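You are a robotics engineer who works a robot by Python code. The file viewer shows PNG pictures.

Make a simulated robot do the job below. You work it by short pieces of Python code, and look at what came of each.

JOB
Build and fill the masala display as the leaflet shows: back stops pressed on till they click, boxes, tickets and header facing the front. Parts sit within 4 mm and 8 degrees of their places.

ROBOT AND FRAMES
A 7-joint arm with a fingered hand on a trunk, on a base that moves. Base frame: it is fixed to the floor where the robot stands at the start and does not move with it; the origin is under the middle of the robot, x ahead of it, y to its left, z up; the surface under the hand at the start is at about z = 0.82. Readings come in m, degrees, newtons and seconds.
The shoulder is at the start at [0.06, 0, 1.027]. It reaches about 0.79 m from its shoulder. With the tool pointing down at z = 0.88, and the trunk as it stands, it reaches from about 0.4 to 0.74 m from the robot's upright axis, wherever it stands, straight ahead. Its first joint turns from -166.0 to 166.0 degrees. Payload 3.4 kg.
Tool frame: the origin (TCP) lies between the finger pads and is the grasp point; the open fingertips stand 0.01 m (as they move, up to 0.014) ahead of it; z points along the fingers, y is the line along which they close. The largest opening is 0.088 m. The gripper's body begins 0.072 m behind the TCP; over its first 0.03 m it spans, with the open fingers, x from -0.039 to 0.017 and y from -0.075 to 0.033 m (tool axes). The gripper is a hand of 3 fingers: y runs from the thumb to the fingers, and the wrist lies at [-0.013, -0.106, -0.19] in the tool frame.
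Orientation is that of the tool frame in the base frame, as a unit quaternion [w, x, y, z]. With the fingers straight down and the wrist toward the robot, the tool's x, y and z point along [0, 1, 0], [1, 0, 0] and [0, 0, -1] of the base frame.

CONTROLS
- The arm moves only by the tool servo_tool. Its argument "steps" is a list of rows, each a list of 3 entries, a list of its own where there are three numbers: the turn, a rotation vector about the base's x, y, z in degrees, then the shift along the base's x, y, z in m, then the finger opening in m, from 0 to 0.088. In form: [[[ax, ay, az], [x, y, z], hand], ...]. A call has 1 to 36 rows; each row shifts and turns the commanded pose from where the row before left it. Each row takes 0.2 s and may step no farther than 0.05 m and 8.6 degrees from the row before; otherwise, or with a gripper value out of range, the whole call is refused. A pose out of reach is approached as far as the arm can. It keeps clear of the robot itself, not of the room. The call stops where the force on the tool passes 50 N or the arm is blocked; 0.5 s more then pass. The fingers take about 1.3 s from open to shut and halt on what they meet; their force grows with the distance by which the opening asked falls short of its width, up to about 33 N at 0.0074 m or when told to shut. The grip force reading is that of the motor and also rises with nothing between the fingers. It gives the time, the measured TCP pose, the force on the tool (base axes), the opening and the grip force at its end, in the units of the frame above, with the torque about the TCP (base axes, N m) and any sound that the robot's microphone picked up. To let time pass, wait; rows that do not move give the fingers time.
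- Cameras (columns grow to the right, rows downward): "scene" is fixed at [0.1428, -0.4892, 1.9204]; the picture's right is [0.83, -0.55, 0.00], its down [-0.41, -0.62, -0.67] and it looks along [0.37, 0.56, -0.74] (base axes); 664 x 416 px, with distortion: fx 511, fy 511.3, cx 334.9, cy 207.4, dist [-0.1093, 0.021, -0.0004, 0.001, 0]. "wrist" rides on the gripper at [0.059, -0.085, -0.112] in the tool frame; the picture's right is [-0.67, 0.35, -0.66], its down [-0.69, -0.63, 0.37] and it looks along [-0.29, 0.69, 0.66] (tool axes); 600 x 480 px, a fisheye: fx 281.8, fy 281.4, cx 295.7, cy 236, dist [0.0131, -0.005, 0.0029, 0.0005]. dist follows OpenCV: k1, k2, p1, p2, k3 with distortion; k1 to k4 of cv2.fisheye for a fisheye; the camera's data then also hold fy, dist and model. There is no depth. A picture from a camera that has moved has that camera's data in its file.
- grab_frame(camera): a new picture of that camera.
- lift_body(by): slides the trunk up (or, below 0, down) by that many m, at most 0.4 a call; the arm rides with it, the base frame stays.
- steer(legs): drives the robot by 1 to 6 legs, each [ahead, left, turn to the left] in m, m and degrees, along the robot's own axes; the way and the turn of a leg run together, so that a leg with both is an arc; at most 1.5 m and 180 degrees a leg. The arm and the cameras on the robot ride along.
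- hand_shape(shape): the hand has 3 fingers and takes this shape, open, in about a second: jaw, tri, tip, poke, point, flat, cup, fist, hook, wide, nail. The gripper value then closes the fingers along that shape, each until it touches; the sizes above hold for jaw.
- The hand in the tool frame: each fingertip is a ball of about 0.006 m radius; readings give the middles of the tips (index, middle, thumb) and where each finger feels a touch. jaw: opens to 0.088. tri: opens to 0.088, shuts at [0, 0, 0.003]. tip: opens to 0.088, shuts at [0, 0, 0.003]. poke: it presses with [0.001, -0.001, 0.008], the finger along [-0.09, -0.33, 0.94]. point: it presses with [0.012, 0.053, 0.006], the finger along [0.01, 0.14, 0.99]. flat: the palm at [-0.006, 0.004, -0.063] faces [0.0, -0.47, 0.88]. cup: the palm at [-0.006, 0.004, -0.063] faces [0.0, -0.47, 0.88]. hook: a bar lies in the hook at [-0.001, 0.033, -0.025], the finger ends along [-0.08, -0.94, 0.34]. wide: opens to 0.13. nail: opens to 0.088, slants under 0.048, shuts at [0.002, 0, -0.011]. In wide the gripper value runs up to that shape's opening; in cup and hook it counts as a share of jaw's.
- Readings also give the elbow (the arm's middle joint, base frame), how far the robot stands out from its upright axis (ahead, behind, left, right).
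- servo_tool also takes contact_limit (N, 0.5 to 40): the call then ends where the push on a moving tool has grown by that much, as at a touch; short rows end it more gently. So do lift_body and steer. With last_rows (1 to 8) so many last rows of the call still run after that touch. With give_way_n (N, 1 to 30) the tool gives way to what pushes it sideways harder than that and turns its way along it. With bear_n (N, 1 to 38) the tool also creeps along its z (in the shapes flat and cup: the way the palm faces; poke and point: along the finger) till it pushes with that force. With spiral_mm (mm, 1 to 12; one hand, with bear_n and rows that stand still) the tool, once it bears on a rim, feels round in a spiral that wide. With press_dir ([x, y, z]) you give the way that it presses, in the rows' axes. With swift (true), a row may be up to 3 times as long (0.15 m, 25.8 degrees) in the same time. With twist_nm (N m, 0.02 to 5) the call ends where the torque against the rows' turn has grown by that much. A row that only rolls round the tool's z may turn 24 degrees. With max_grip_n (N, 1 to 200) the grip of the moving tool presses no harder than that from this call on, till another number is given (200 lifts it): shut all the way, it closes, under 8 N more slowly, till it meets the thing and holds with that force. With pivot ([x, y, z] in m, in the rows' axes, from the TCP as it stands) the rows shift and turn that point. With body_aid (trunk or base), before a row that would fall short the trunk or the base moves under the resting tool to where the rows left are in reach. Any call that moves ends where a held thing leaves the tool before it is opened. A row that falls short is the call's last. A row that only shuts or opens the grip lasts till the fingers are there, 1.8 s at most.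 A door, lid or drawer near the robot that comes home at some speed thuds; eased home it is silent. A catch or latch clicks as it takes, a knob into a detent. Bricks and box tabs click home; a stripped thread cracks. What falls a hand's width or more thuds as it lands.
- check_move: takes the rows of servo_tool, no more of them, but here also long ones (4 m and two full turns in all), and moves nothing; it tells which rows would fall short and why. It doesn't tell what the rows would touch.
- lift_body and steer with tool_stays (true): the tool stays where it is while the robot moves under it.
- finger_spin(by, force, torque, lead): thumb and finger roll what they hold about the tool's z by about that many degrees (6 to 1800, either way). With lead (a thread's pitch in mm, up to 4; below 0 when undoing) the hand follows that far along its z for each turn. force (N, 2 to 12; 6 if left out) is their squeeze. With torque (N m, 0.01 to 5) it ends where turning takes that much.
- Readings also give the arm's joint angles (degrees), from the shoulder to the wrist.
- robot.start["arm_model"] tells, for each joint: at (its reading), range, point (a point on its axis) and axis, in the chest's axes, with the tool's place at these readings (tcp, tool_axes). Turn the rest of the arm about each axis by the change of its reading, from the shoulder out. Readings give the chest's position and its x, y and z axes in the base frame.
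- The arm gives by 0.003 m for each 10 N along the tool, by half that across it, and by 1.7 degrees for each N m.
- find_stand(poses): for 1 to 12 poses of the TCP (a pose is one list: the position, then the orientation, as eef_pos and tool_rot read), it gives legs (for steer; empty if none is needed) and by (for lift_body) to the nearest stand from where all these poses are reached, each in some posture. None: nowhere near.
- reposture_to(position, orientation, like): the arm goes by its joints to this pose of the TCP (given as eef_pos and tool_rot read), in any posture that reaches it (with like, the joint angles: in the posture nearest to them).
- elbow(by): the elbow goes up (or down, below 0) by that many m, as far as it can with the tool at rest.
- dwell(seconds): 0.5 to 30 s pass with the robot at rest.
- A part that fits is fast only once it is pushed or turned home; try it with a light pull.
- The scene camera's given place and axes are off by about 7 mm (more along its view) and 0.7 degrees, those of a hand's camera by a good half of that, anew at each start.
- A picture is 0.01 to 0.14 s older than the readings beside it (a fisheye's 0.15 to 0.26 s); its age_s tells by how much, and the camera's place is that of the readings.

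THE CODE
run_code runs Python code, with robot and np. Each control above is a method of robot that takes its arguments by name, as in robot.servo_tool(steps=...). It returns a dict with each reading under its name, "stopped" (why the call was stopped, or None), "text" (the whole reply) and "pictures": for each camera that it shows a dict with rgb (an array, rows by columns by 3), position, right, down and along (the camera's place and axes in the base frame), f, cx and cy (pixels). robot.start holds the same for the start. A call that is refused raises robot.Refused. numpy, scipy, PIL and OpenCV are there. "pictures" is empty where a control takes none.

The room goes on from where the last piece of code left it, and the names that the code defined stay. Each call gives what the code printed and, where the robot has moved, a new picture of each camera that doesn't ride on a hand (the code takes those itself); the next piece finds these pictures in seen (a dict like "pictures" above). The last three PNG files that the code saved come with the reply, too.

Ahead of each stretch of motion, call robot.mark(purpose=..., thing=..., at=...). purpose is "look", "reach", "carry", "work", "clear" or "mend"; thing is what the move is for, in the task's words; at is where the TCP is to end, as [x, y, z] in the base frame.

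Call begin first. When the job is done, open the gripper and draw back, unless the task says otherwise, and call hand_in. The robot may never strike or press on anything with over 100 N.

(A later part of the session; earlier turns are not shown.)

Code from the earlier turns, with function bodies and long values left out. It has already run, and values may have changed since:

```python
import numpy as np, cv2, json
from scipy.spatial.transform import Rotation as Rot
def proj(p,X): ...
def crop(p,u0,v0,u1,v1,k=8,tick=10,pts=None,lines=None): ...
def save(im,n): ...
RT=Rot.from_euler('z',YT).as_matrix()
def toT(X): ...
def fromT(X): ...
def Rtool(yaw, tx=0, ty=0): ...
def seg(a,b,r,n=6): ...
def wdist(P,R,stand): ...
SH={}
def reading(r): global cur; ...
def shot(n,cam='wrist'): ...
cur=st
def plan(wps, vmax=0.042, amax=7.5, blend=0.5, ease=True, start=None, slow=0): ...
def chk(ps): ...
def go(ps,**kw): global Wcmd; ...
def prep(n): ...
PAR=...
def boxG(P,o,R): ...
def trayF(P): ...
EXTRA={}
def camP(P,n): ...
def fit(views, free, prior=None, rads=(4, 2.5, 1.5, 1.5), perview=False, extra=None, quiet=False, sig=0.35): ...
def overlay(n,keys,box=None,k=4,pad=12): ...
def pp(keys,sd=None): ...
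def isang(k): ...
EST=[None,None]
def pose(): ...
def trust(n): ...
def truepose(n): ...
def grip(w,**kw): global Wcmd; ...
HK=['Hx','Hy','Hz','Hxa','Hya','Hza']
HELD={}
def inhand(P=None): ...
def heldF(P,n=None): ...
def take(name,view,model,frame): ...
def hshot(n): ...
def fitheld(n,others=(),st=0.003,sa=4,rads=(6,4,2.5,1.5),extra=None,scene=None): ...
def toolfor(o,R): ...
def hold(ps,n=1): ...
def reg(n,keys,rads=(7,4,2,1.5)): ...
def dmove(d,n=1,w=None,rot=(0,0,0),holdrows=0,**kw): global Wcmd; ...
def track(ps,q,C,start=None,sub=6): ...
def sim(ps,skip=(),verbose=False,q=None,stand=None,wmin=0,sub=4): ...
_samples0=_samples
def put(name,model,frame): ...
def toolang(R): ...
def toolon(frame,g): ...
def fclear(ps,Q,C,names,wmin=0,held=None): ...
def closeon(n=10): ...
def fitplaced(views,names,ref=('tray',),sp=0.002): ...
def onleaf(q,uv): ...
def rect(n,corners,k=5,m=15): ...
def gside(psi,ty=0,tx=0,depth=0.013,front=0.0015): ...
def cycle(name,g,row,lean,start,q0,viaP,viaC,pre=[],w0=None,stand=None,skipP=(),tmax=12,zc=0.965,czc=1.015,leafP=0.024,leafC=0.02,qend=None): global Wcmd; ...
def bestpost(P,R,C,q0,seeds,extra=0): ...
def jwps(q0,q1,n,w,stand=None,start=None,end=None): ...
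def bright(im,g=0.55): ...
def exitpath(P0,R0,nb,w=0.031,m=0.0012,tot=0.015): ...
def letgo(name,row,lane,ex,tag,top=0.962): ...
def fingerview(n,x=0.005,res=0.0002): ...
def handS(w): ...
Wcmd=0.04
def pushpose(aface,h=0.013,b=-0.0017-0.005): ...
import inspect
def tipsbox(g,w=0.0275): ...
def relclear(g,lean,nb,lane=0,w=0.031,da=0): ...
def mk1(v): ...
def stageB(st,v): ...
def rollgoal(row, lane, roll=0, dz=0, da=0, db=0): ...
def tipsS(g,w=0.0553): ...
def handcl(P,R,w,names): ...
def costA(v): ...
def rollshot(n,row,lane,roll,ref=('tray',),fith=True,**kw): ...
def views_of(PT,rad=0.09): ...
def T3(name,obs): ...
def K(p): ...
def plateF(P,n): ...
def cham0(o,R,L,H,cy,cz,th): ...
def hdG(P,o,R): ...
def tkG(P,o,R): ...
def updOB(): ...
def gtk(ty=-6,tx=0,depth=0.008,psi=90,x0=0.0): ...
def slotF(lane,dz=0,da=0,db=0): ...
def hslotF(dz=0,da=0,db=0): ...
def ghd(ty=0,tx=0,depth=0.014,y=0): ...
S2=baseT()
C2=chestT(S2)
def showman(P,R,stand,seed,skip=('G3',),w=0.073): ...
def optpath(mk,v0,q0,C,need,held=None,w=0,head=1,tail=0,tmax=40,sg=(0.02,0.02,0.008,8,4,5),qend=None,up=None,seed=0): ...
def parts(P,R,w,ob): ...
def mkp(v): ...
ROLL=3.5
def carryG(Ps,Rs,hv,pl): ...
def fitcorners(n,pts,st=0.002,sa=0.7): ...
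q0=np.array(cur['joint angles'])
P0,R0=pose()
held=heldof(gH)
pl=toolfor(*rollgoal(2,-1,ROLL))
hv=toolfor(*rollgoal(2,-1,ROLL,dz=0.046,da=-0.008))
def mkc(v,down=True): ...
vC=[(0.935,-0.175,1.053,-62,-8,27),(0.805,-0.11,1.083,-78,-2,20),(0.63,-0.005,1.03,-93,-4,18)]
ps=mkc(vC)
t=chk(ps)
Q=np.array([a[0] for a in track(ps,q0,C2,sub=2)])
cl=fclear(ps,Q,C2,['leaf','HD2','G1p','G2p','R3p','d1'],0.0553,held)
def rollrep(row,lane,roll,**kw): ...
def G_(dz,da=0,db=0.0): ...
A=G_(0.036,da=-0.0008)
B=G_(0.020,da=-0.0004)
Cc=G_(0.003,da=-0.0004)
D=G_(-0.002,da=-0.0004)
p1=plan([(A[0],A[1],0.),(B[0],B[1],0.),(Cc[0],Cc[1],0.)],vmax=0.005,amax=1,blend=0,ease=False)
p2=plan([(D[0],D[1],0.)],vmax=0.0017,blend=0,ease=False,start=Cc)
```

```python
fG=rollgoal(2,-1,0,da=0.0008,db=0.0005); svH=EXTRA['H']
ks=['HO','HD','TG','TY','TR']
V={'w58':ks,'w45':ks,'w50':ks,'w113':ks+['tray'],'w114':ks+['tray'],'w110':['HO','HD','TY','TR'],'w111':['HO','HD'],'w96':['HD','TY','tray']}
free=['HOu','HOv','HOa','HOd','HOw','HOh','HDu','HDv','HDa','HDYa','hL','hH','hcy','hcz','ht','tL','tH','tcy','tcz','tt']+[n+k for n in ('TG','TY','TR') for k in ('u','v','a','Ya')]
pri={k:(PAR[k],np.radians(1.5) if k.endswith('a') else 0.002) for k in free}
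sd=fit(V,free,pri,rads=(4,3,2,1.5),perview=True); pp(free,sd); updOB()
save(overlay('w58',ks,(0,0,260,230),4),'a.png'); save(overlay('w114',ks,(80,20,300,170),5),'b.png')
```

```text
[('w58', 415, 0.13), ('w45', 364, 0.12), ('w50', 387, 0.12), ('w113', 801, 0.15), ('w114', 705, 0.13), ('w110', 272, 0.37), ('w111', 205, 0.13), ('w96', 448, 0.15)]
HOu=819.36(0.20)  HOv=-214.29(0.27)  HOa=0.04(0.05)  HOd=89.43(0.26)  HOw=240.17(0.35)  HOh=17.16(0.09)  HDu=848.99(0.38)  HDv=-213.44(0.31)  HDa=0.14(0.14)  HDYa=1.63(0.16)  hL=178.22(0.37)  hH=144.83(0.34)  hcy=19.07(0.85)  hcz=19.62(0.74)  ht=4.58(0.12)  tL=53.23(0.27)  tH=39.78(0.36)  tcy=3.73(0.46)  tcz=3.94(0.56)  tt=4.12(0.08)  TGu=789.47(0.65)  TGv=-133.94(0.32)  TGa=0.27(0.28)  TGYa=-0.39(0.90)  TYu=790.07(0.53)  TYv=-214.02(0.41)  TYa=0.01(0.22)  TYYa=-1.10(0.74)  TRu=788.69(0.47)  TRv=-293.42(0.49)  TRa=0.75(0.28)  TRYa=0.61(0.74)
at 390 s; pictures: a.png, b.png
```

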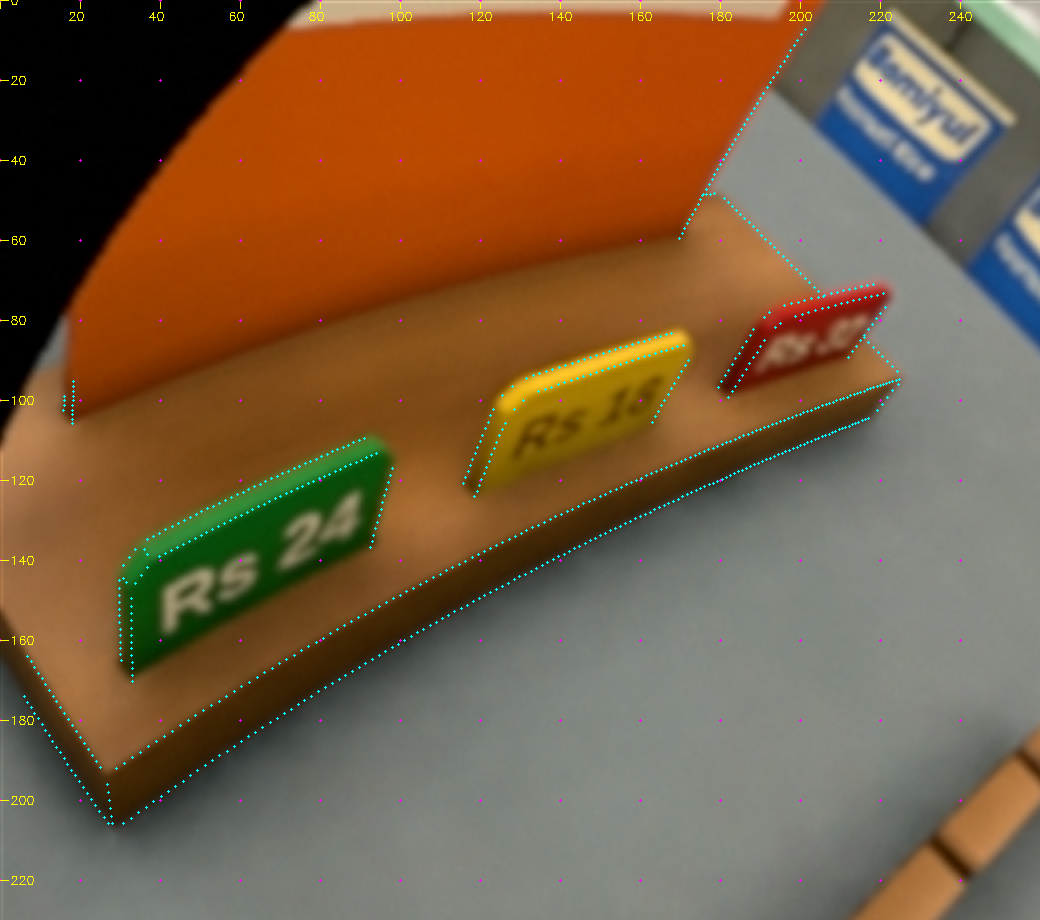

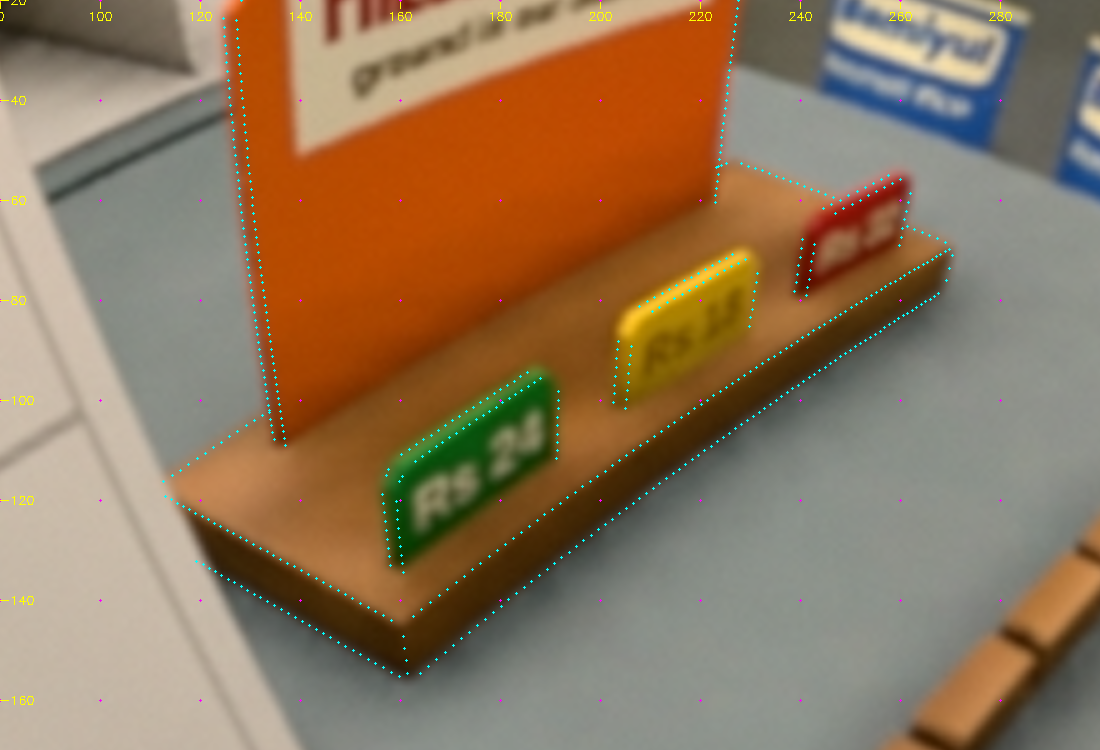

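```python
put('G3p',boxG,fG)
gT=gtk(-5,0,0.008,x0=0.001); PgT,RgT=toolon(plateF(PAR,'TG'),gT); wT=0.066
print(np.round(toT(PgT),4),toolang(RgT),handcl(PgT,RgT,wT,['leaf','HD','HD2','TY','HO']))
Pp,Rp_=toolon(slotF(-1),gT); print(handcl(Pp,Rp_,0.054,['G3p','R3p','d1','d2','railF']),wdist(Pp,Rp_,S2))
q0=np.array(cur['joint angles']); P0,R0=pose()
pre=[(P0+fromT([0,-0.0003,0]),R0,0.056),(P0+fromT([0,-0.0005,0]),R0,0.060),(P0+fromT([0,-0.0005,0]),R0,0.060)]
pre+=[(P0+fromT([0,dv,dz]),R0,w) for dv,dz,w in ((0.0003,0.003,0.060),(0.001,0.006,0.060),(0.0015,0.010,0.061),(0.001,0.016,0.064),(0,0.028,0.068))]
Ph=PgT+[0,0,0.034]
def mkp(v):
    wps=[(P0+fromT([0.006,-0.004,0.052]),R0,0.07)]+[(fromT(x[:3]),Rtool(*x[3:]),0.08) for x in v]+[(Ph,RgT,0.088)]
    return plan(wps,vmax=0.038,amax=8.0,blend=0.5,start=pre[-1][:2],slow=1)
qs_=track(pre,q0,C2)[-1][0]
svW=Wcmd; Wcmd=0.068
vP=optpath(mkp,[(0.635,-0.04,0.965,-50,-4,15),(0.70,-0.11,0.95,15,0,5),(0.765,-0.14,0.925,70,0,-3)],qs_,C2,dict(leaf=0.018,HD=0.02,HD2=0.02,G1p=0.012,G2p=0.015,G3p=0.006,R3p=0.01,TG=0.01,TY=0.012,d1=0.02,p1=0.015),w=0.07,tmax=50)
ps=mkp(vP); Wcmd=svW
q=sim(pre+ps,verbose=True)
```

```text
[ 0.79   -0.1339  0.8592] [90.2736  0.     -5.3926] {'leaf': 19.4, 'HD': 26.3, 'HD2': 18.8, 'TY': 4.5, 'HO': 11.7}
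{'G3p': 4.6, 'R3p': 2.6, 'd1': 0.4, 'd2': -3.9, 'railF': 12.9} 0.257
es 324 494 -> 281 s 0.18
[(0.655, -0.043, 0.957, -61.564, 0.03, 11.02), (0.727, -0.077, 0.925, 16.424, -1.397, -4.964), (0.762, -0.137, 0.918, 63.124, -3.286, -5.808)]
[0.586 0.003 0.908] [-88.  22. -43. 136. -31.  38. 171.] 0.0 [(-0.009, 'G3p'), (0.005, 'R3p')]
[0.586 0.003 0.908] [-88.  22. -43. 136. -31.  38. 171.] 0.0002 [(-0.008, 'G3p'), (0.003, 'R3p')]
[0.586 0.003 0.908] [-88.  22. -43. 136. -31.  38. 171.] 0.0002 [(-0.008, 'G3p'), (0.003, 'R3p')]
[0.586 0.004 0.911] [-89.  21. -43. 136. -31.  39. 171.] 0.0 [(-0.007, 'G3p'), (0.002, 'R3p')]
[0.586 0.004 0.914] [-89.  20. -44. 136. -32.  40. 171.] 0.0 [(-0.004, 'G3p'), (0.002, 'R3p')]
[0.586 0.005 0.918] [-89.  19. -44. 136. -32.  41. 171.] 0.0 [(0.0, 'G3p'), (0.003, 'R3p')]
[0.586 0.004 0.924] [-90.  18. -45. 136. -32.  42. 171.] 0.0 [(0.007, 'G3p'), (0.008, 'R3p')]
[0.586 0.003 0.936] [-91.  15. -46. 136. -34.  45. 170.] 0.0001 [(0.014, 'G3p'), (0.018, 'G1p')]
[ 0.592 -0.001  0.951] [-91.  11. -47. 135. -36.  47. 168.] 0.0001 [(0.026, 'G3p'), (0.029, 'G1p')]
[ 0.606 -0.01   0.959] [-89.  10. -48. 134. -39.  48. 161.] 0.0002 [(0.04, 'G1p'), (0.04, 'G3p')]
[ 0.621 -0.02   0.959] [-85.  12. -49. 133. -40.  45. 151.] 0.0 [(0.037, 'G1p'), (0.039, 'G3p')]
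[ 0.637 -0.031  0.958] [-82.  14. -49. 132. -42.  43. 142.] 0.0 [(0.034, 'G1p'), (0.036, 'G2p')]
[ 0.651 -0.04   0.957] [-79.  15. -49. 131. -44.  40. 133.] 0.0 [(0.032, 'G1p'), (0.032, 'G2p')]
[ 0.661 -0.046  0.954] [-77.  16. -49. 131. -47.  35. 127.] 0.0001 [(0.028, 'G2p'), (0.029, 'G1p')]
[ 0.668 -0.049  0.951] [-75.  16. -50. 132. -52.  30. 123.] 0.0001 [(0.025, 'G1p'), (0.025, 'G2p')]
[ 0.675 -0.052  0.948] [-74.  16. -51. 133. -57.  25. 119.] 0.0002 [(0.022, 'G2p'), (0.023, 'G1p')]
[ 0.682 -0.056  0.945] [-72.  17. -52. 134. -61.  19. 114.] 0.0002 [(0.022, 'G2p'), (0.024, 'G1p')]
[ 0.689 -0.059  0.942] [-70.  18. -52. 133. -66.  13. 110.] 0.0002 [(0.026, 'G2p'), (0.029, 'G1p')]
[ 0.696 -0.063  0.939] [-67.  19. -53. 133. -70.   7. 106.] 0.0002 [(0.031, 'G2p'), (0.036, 'G1p')]
[ 0.704 -0.066  0.935] [-64.  21. -54. 132. -74.  -0. 102.] 0.0001 [(0.039, 'G2p'), (0.046, 'G1p')]
[ 0.711 -0.069  0.932] [-62.  24. -54. 130. -78.  -7.  97.] 0.0001 [(0.048, 'G2p'), (0.051, 'leaf')]
[ 0.718 -0.073  0.929] [-59.  26. -55. 128. -80. -14.  92.] 0.0002 [(0.043, 'leaf'), (0.057, 'G2p')]
[ 0.725 -0.077  0.926] [-56.  29. -54. 126. -83. -20.  87.] 0.0002 [(0.036, 'leaf'), (0.063, 'TG')]
[ 0.731 -0.084  0.924] [-51.  31. -54. 123. -85. -28.  80.] 0.0 [(0.031, 'leaf'), (0.059, 'TG')]
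[ 0.737 -0.094  0.923] [-46.  34. -53. 120. -87. -35.  74.] 0.0 [(0.029, 'leaf'), (0.056, 'TG')]
[ 0.743 -0.105  0.922] [-41.  36. -52. 117. -90. -42.  68.] 0.0 [(0.029, 'leaf'), (0.052, 'TG')]
[ 0.749 -0.115  0.921] [-36.  39. -51. 112. -93. -49.  64.] 0.0 [(0.029, 'leaf'), (0.049, 'TG')]
[ 0.755 -0.125  0.919] [-32.  42. -50. 107. -96. -56.  59.] 0.0 [(0.031, 'leaf'), (0.046, 'TG')]
[ 0.761 -0.134  0.918] [-27.  45. -49. 101. -98. -62.  55.] 0.0 [(0.033, 'leaf'), (0.043, 'TG')]
[ 0.768 -0.136  0.912] [ -23.   49.  -47.   95. -100.  -68.   51.] 0.0 [(0.029, 'leaf'), (0.039, 'TG')]
[ 0.776 -0.135  0.905] [ -19.   53.  -45.   88. -102.  -73.   47.] 0.0 [(0.023, 'leaf'), (0.035, 'TG')]
[ 0.782 -0.135  0.9  ] [ -17.   56.  -44.   83. -103.  -77.   45.] 0.0002 [(0.019, 'leaf'), (0.028, 'TY')]
[ 0.786 -0.134  0.896] [ -15.   59.  -43.   79. -104.  -79.   43.] 0.0001 [(0.017, 'leaf'), (0.023, 'TY')]
[ 0.789 -0.134  0.894] [ -14.   60.  -42.   76. -105.  -81.   42.] 0.0001 [(0.016, 'leaf'), (0.021, 'TY')]
[ 0.79  -0.134  0.893] [ -13.   61.  -42.   75. -105.  -81.   42.] 0.0 [(0.015, 'leaf'), (0.019, 'TY')]
sim rows 35 err 0.0002 q [ -13.   61.  -42.   75. -105.  -81.   42.] mast 0.074 lim j7 1 dq 9 min|q6| 0 min|q2| 10 clear [(-0.009, 'G3p'), (0.002, 'R3p'), (0.008, 'G1p'), (0.015, 'leaf')]
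at 390 s; pictures: none, as the robot has not moved
```

```python
robot.mark(purpose='clear',thing='green box (front row)',at=[float(x) for x in pre[-1][0]])
t=chk(pre+ps)
go(pre); print(cur.get('touch'))
robot.mark(purpose='reach',thing='green ticket',at=[float(x) for x in PgT])
go(hold(ps,1))
r=reading(robot.hand_shape(shape='tip')); Wcmd=0.088; print(cur['fingertips'])
EST[0]=None; p=shot('w115'); save(overlay('w115',ks,(0,60,480,480),2.5) if False else overlay('w115',ks,(100,140,440,480),3),'a.png')
sc=shot('s115','scene'); save(crop(sc,255,175,385,285,8,10),'b.png')
```

```text
check: every row is in reach
fingertips at the last pose, as now bent (base frame): [[0.78, 0.139, 0.889], [0.793, 0.144, 0.89], [0.803, 0.08, 0.89]]
t 392.8 stop None T [0.5852 0.0026 0.9354] F [0.0, -0.7, -0.1] M [0.01, 0.03, 0.02] w 0.0672 g 0.0 q [-99.9, 16.9, -55.3, 136.6, -29.7, 42.6, 166.4]
    joints allow a turn about the tool's z of: [140.0, -30.0]
   off aim mm [-0.8 -0.6 -1.1] deg [0.07 0.04 0.16]
None
t 398.5 stop None T [ 0.7919 -0.1351  0.8934] F [0.6, -0.5, 0.1] M [-0.01, -0.03, -0.01] w 0.0869 g 0.1 q [-10.0, 58.8, -36.6, 74.4, -109.4, -79.1, 42.6]
    joints allow a turn about the tool's z of: [260.0, -70.0]
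   off aim mm [ 1.9 -1.1  0.2] deg [0.09 0.16 0.06]
t 399.4 stop None T [ 0.7919 -0.1352  0.8934] F [0.2, 0.7, -0.1] M [-0.01, 0.01, 0.0] w 0.0873 g 0.1 q [-10.0, 58.8, -36.6, 74.5, -109.4, -79.0, 42.6]
[[-0.0002, 0.0491, 0.0021], [-0.008, -0.0028, -0.0353], [-0.0002, -0.0502, 0.0013]]
at 399 s; pictures: scene, a.png, b.png
```

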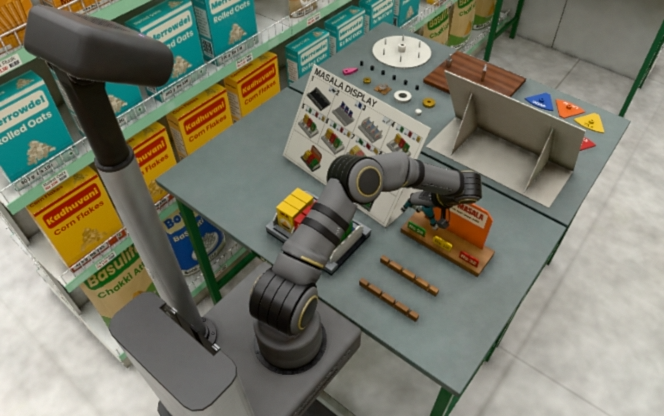

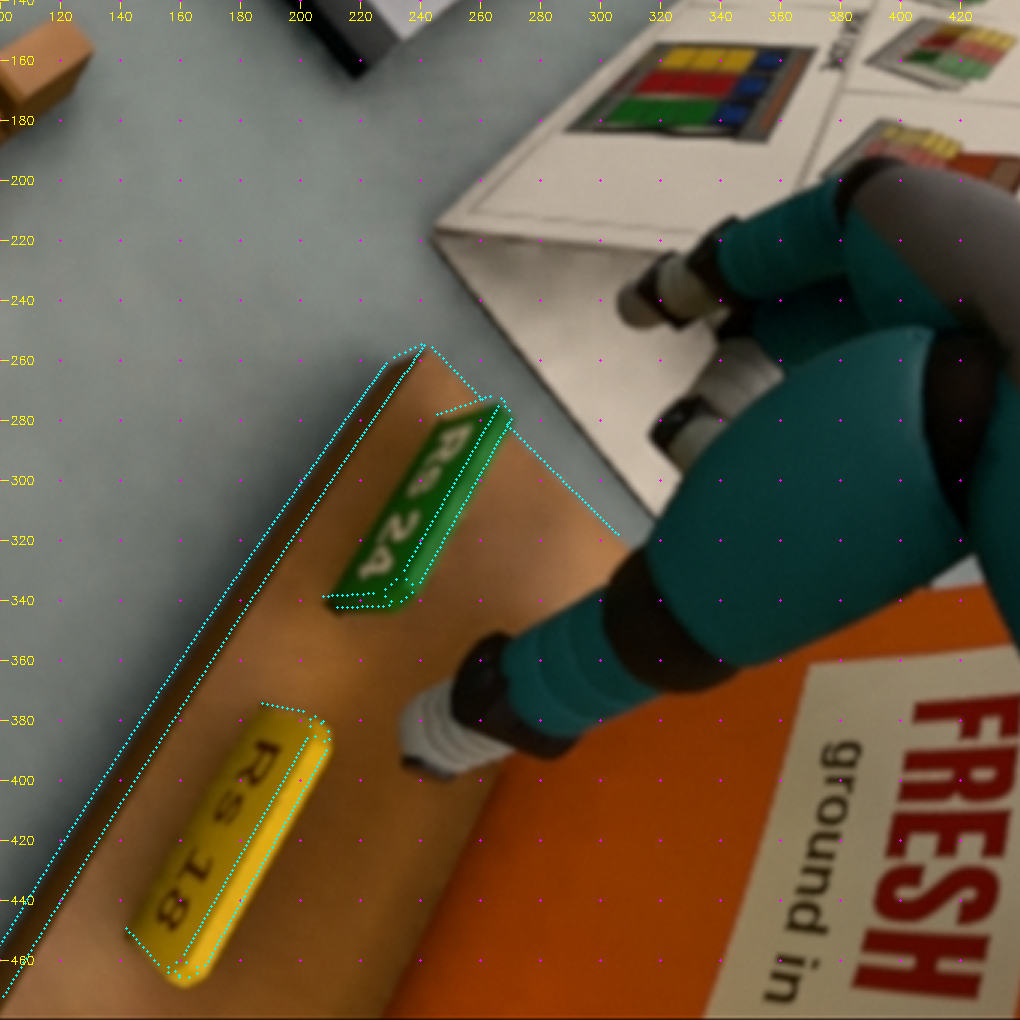

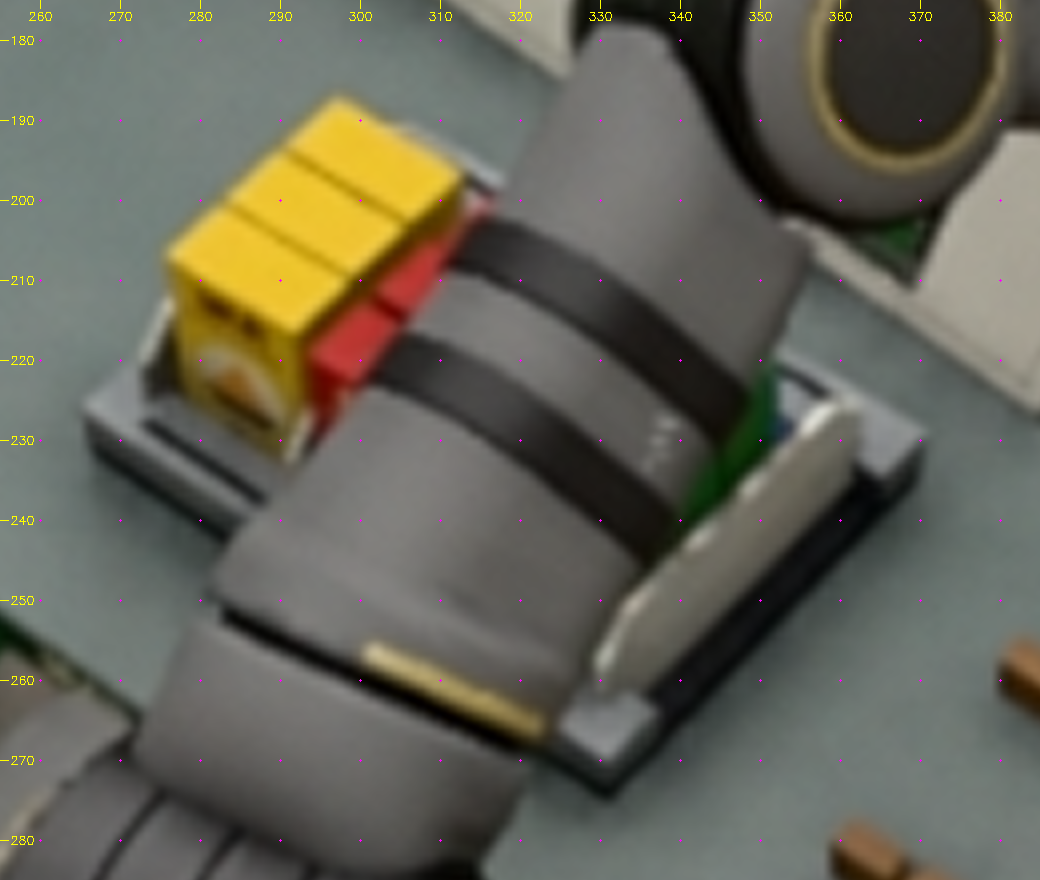

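```python
handJaw=handS; SHAPE=['tip']
def handS(w):
    if SHAPE[0]=='jaw': return handJaw(w)
    h=w/2+0.006; k=(0.05-h)
    dip=h+np.interp(w,[0,0.032,0.045,0.075,0.088],[0.010,0.011,0.0085,0.004,0.002]); dz=np.interp(w,[0,0.045,0.075,0.088],[-0.006,-0.009,-0.012,-0.013])
    pip=np.interp(w,[0,0.023,0.032,0.045,0.075,0.088],[0.024,0.034,0.039,0.042,0.047,0.047]); pz=np.interp(w,[0,0.045,0.075,0.088],[-0.025,-0.028,-0.032,-0.034])
    S=seg([0,-h,0.002],[0,-0.035+0.45*k,-0.04],0.0072)+seg([0,-0.035+0.45*k,-0.04],[0,-0.03,-0.075],0.014)+[np.array([0,-h-0.003,-0.010,0.0078])]
    S+=[np.array([0,h,0.003,0.006]),np.array([0.0005,(h+dip)/2,(0.003+dz)/2,0.0068])]+seg([0.001,dip,dz],[0.004,pip,pz],0.0078)+seg([0.004,pip,pz],[0.007,0.028,-0.066],0.009)
    S+=seg([-0.008,-0.003,-0.035],[-0.009,0.005,-0.02],0.007)+seg([-0.009,0.005,-0.02],[-0.009,0.026,-0.022],0.008)+seg([-0.009,0.026,-0.022],[-0.009,0.028,-0.066],0.009)
    S+=seg([-0.005,0.022,-0.07],[-0.011,-0.04,-0.11],0.022)+seg([-0.013,-0.06,-0.128],[-0.013,-0.106,-0.19],0.043)+[np.array([0.059,-0.085,-0.112,0.022])]
    return np.array(S)
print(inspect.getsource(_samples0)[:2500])
free=['TGu','TGv','TGa','TGYa','TYu','TYv','TYa','TYYa','tL','tH','tcy','tcz','tt']; pri={k:(PAR[k],np.radians(1.5) if k.endswith('a') else 0.001) for k in free}
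sd=fit({'w115':['HO','TG','TY'],'w58':ks,'w114':ks+['tray'],'w50':ks},free,pri,rads=(4,3,2,1.5),perview=True); pp(free,sd); pp(['w115_%d'%i for i in range(6)]); updOB()
q=camP(PAR,'w115'); im=overlay('w115',['HO','TG'],(190,220,350,410),6); P,R=truepose('w115')
for t_ in cur['fingertips']:
    u=(proj(q,(P+R@np.array(t_))[None])[0]-[190,220])*6; cv2.circle(im,(int(u[0]),int(u[1])),int(6*281.8*0.006/np.linalg.norm(P+R@np.array(t_)-q['position'])),(255,0,0),1)
save(im,'a.png')
```

```text
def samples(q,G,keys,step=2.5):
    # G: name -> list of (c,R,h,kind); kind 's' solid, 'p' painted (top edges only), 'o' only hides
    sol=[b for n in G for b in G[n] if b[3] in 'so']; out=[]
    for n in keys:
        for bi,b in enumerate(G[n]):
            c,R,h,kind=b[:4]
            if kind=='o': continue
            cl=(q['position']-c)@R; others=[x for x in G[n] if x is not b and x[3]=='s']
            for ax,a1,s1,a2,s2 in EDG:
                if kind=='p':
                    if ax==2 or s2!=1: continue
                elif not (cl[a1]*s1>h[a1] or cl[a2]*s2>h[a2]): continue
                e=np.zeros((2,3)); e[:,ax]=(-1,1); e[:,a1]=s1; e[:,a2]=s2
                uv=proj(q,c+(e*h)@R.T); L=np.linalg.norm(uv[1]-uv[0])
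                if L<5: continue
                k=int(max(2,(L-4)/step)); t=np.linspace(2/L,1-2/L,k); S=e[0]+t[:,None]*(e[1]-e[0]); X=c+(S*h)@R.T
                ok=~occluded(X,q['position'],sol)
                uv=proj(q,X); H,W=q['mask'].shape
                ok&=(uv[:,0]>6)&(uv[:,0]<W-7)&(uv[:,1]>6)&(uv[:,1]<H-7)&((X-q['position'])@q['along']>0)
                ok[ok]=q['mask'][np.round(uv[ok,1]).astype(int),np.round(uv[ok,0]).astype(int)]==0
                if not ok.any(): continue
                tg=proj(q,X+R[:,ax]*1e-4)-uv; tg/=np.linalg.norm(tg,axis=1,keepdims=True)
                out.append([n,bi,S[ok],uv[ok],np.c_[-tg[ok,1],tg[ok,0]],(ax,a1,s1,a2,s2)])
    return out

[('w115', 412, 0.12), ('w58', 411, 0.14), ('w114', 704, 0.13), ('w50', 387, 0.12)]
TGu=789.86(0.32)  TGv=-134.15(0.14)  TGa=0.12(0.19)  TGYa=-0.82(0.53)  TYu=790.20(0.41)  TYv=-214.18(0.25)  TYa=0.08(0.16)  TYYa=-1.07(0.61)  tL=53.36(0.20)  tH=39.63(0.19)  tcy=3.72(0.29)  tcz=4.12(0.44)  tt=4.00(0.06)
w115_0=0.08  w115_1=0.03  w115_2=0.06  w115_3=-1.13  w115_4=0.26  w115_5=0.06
at 399 s; pictures: a.png
```

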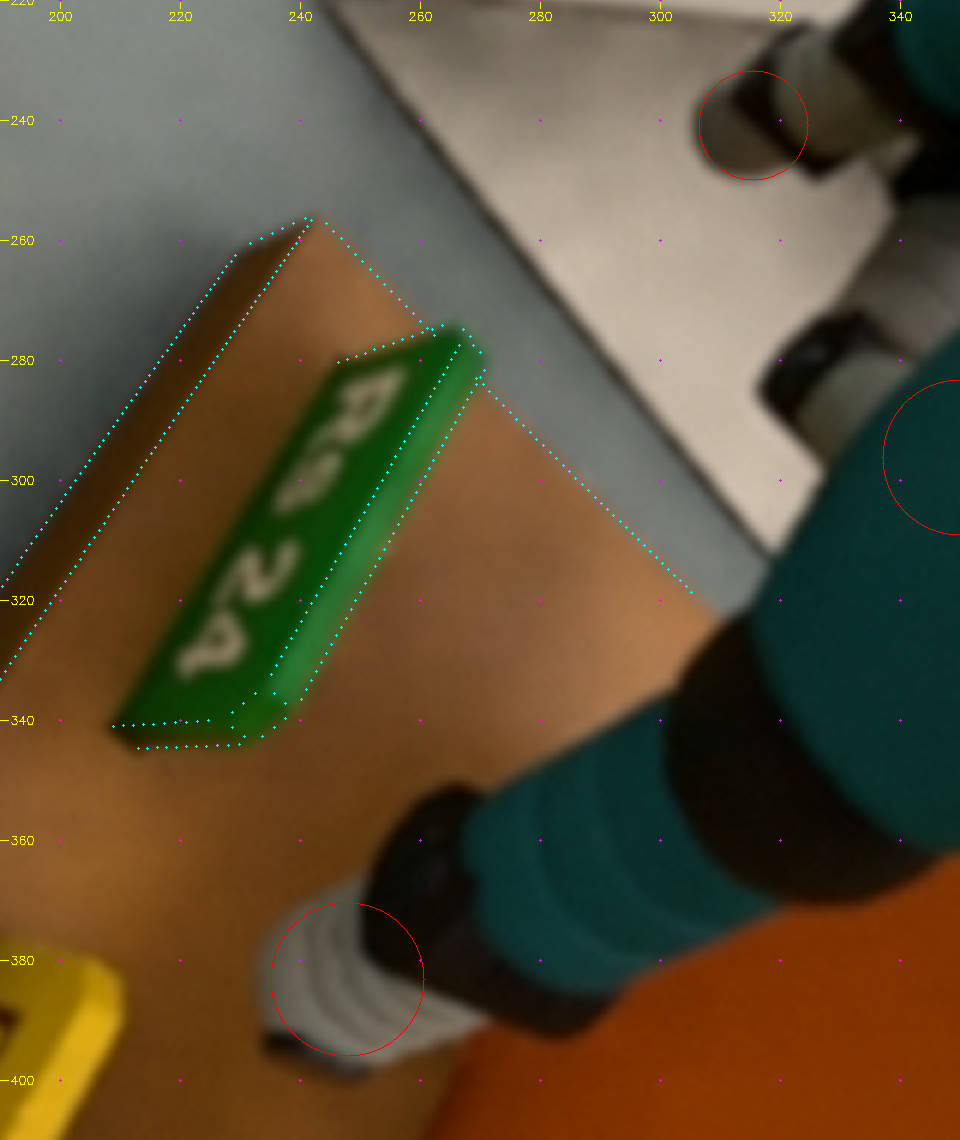

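```python
trust('w115'); wT=0.0635
gT=gtk(-5,0,0.0085,x0=0.0); PgT,RgT=toolon(plateF(PAR,'TG'),gT)
RgT=Rtool(90+np.degrees(PAR['TGa']),0,-5)
ps=plan([(PgT+[0,0,0.020],RgT,wT),(PgT,RgT,wT)],vmax=0.006,blend=0,ease=False); sim(ps)
go(hold(ps,2),contact_limit=2.5)
def tkcheck(n,name,refs):
    shot(n); reg(n,[name]+list(refs),rads=(4,3,2,1.5)); P,R=truepose(n); o,Rb=plateF(PAR,name); h=cur['width']/2+0.006
    X=(P+np.array([[0,h,0.003],[0,-h,0.002]])@R.T-o)@Rb; X[:,2]-=PAR['tH']; print('index, thumb in ticket frame (from top) mm',np.round(X*1000,1).tolist(),cur['fingertips'])
    save(overlay(n,[name]+list(refs),(190,200,370,410),5),'a.png'); return X
X=tkcheck('w116a','TG',['HO','TY'])
```

```text
sim rows 6 err 0.0 q [  -9.   63.  -35.   73. -107.  -76.   41.] mast 0.114 lim j6 37 dq 1 min|q6| 76 min|q2| 60 clear [(0.002, 'TG'), (0.005, 'TY'), (0.011, 'HO'), (0.022, 'leaf')]
t 401.9 stop None T [ 0.7907 -0.1348  0.8589] F [-0.1, -0.5, 0.8] M [-0.01, 0.02, -0.01] w 0.0656 g 0.1 q [-9.1, 63.0, -35.1, 73.4, -107.9, -76.6, 40.7]
    mean force: [0.33, -0.14, -0.27] | joints allow a turn about the tool's z of: [260.0, -60.0]
   off aim mm [ 1.5 -0.6  0.4] deg [-0.41  0.19  0.07]
[('w116a', 361, 0.13)]
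w116a_0=0.05  w116a_1=-0.01  w116a_2=0.02  w116a_3=-0.93  w116a_4=0.58  w116a_5=-0.70
index, thumb in ticket frame (from top) mm [[-0.4, 38.9, -7.8], [-0.4, -38.7, -6.6]] [[0.0002, 0.0378, 0.0031], [-0.0063, -0.0032, -0.0398], [0.0002, -0.0381, 0.0029]]
at 402 s; pictures: scene, a.png
```

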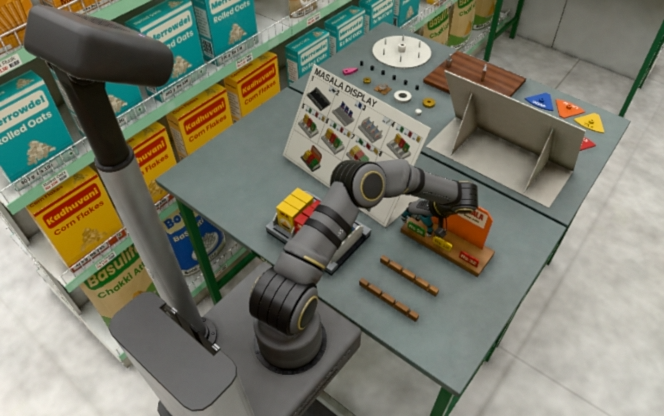

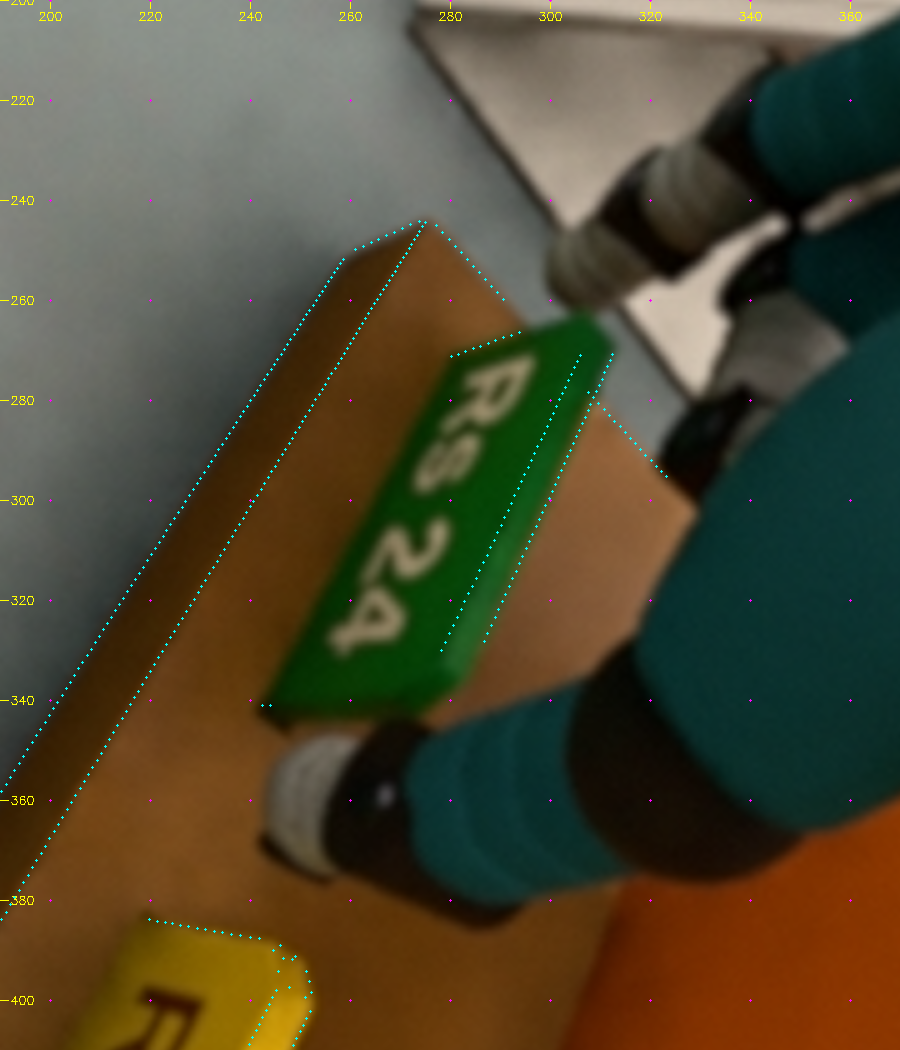

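```python
def closetip(n=6):
    grip(0.0,max_grip_n=n)
    for i in range(3):
        tc=cur.get('touch')
        if cur['grasp_force']>0.8*n and tc and tc[0] is not None and tc[2] is not None: break
        dmove([0,0,0],n=2,w=0.0)
    print(cur['fingertips'],cur.get('touch'))
closetip(6)
shot('w116b'); reg('w116b',['HO','TY'],rads=(3,2,1.5)); take('TG','w116b',tkG,plateF(PAR,'TG')); EXTRA.pop('TG')
fitheld('w116b',rads=(3,2,1.5),st=0.001,sa=1.5)
tc=cur.get('touch')
if tc and tc[0] is not None and tc[2] is not None and 0.045<cur['width']<0.056:
    robot.mark(purpose='carry',thing='green ticket',at=[float(x) for x in toolfor(*slotF(-1))[0]])
    P0,R0=pose(); go(hold([(P0+[0,0,z],R0,0.0) for z in (0.003,0.007,0.012,0.018,0.025)],2),contact_limit=4)
    shot('w117'); save(crop(SH['w117'],210,230,350,380,7,10),'a.png'); HELD['view']='w117'; save(overlay('w117',['H','HO'],(190,200,370,410),5),'b.png')
```

```text
t 403.2 stop None T [ 0.7907 -0.1348  0.8589] F [0.3, 0.8, 0.1] M [-0.02, -0.02, 0.0] w 0.0526 g 5.9 q [-9.1, 63.0, -35.1, 73.4, -107.9, -76.6, 40.8]
    mean force: [-0.09, -0.1, 0.13] | touch: [[0.0001, 0.029, 0.0043], -, [0.0002, -0.0256, 0.0025]] | joints allow a turn about the tool's z of: [260.0, -60.0]
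[[-0.0001, 0.0314, 0.0032], [-0.0065, -0.003, -0.0416], [0.0, -0.0312, 0.0033]] [[0.0001, 0.029, 0.0043], None, [0.0002, -0.0256, 0.0025]]
[('w116b', 310, 0.12)]
w116b_0=0.04  w116b_1=-0.03  w116b_2=0.05  w116b_3=-0.88  w116b_4=0.53  w116b_5=-0.68
[('w116b', 37, 0.18)]
Hx=2.02(0.63)  Hy=0.06(0.76)  Hz=35.07(0.78)  Hxa=-0.27(1.25)  Hya=0.36(1.10)  Hza=0.53(0.94)
held origin T [ 0.7898 -0.1342  0.8247] rot(T) [ 0.65 -0.46 -0.28]
t 404.9 stop None T [ 0.7886 -0.1343  0.8827] F [-0.4, -0.4, -0.2] M [0.01, 0.01, -0.02] w 0.0493 g 6.3 q [-10.1, 59.8, -36.2, 74.7, -109.2, -78.1, 42.2]
    mean force: [0.47, -0.21, 0.24] | touch: [[0.0003, 0.028, 0.0028], -, [0.0, -0.0258, 0.0024]] | joints allow a turn about the tool's z of: [260.0, -70.0]
   off aim mm [-2.1  0.4 -1.2] deg [0. 0. 0.]
at 405 s; pictures: scene, a.png, b.png
```

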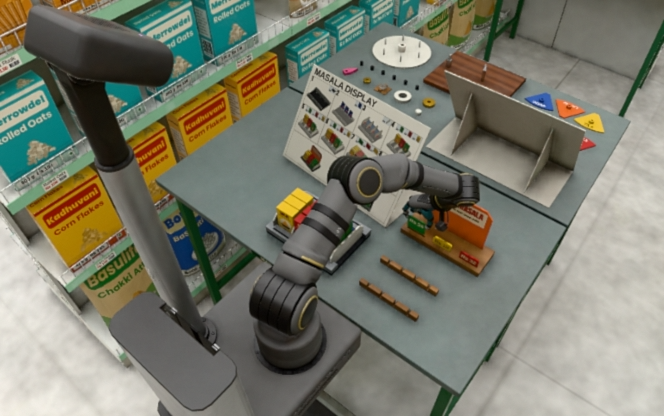

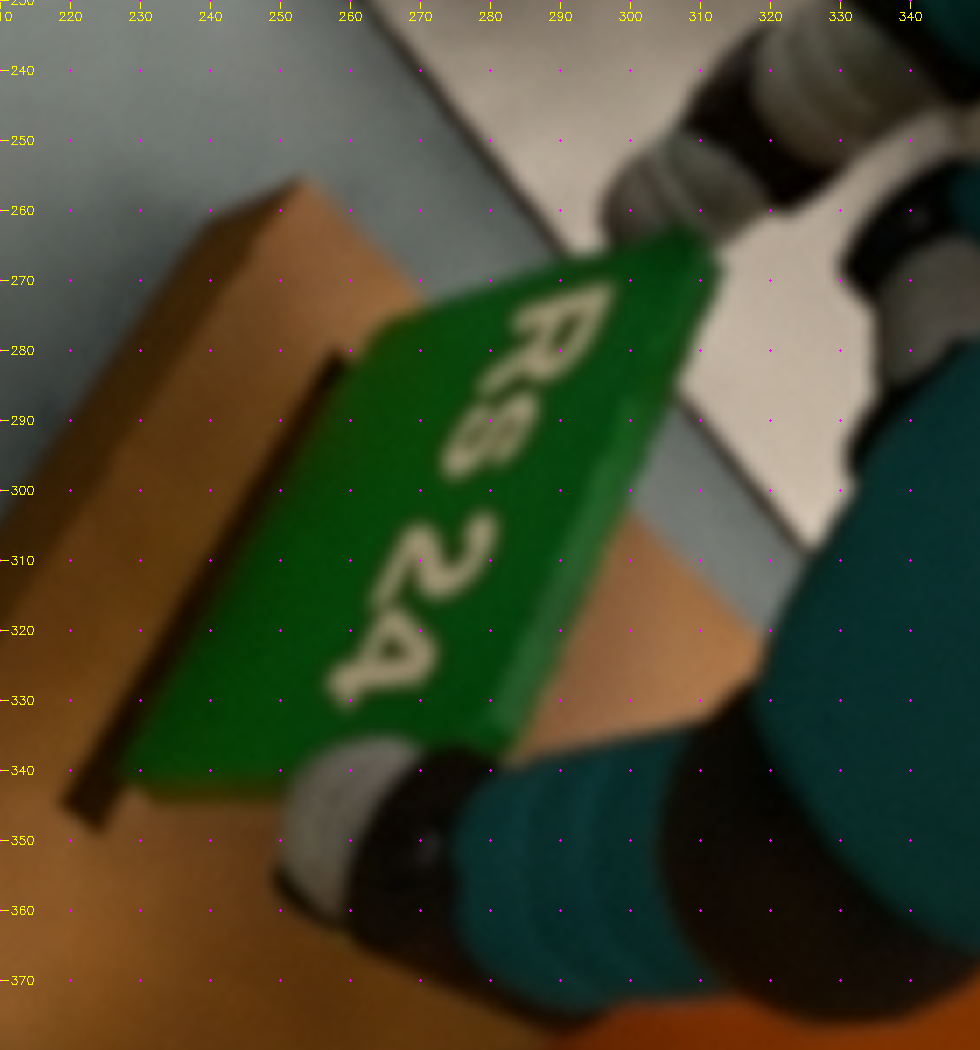

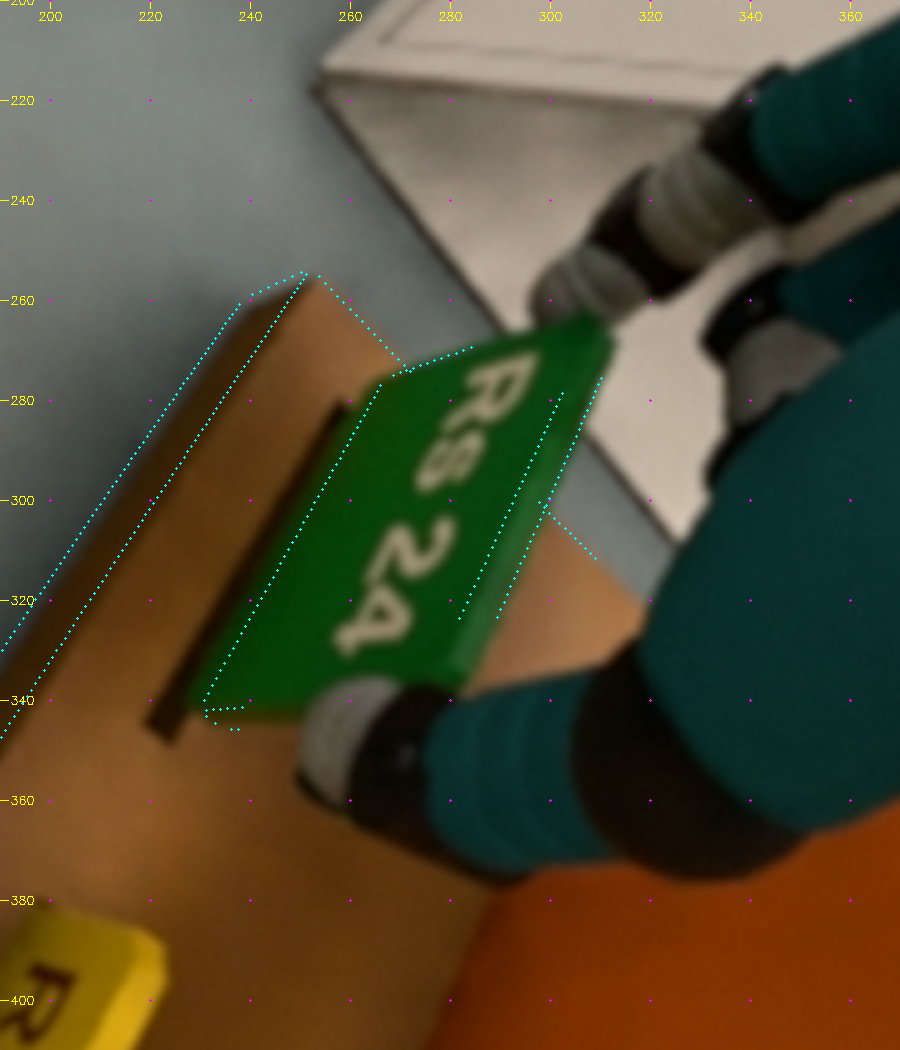

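```python
def tipmask(n):
    p=prep(n); m=np.zeros(p['mask'].shape,np.uint8); base=p['mask'].copy()
    base[215:400,215:345]=0
    cv2.fillPoly(m,[np.array(a,np.int32) for a in ([(246,352),(250,339),(259,332),(270,332),(284,335),(310,329),(315,322),(320,304),(329,296),(327,262),(312,266),(308,260),(293,266),(292,252),(310,226),(350,205),(350,400),(260,390)],)],1)
    p['mask']=((base>0)|(m>0)).astype(p['mask'].dtype); return p
for n in ('w116b','w117'): tipmask(n)
reg('w117',['HO','TY'],rads=(3,2,1.5))
# lengthen the model downwards
dH=0.0038; o_,R_=inhand(); PAR['tH']+=dH; PAR.update(zip(HK[:3],o_-R_[:,2]*dH))
for n in ('TY','TR'): PAR[n+'z']-=dH
HELD['view']='w117'
free=HK+['tH']; top0=None
def extraTop(P):
    o,R=inhand(P); return (o+R[:,2]*P['tH']-top0)/0.0005
o_,R_=inhand(); top0=o_+R_[:,2]*PAR['tH']
sd=fit({'w117':['H']},free,{k:(PAR[k],np.radians(1.5) if isang(k) else 0.002) for k in free},rads=(3,2,1.5,1.5),extra=extraTop); pp(free,sd)
o,R=heldF(PAR); print(np.round(toT(o),4),np.round(Rot.from_matrix(RT.T@R).as_euler('ZYX',degrees=True),2))
save(overlay('w117',['H'],(210,230,350,380),7),'a.png')
```

```text
[('w117', 319, 0.12)]
w117_0=0.15  w117_1=0.00  w117_2=-0.05  w117_3=-1.10  w117_4=0.04  w117_5=-0.84
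[('w117', 122, 0.26)]
Hx=2.68(0.39)  Hy=0.19(0.48)  Hz=38.73(1.00)  Hxa=-0.52(0.62)  Hya=1.37(0.62)  Hza=0.41(0.38)  tH=43.54(0.90)
[ 0.7889 -0.1329  0.8449] [ 0.48  0.61 -0.62]
at 405 s; pictures: a.png
```

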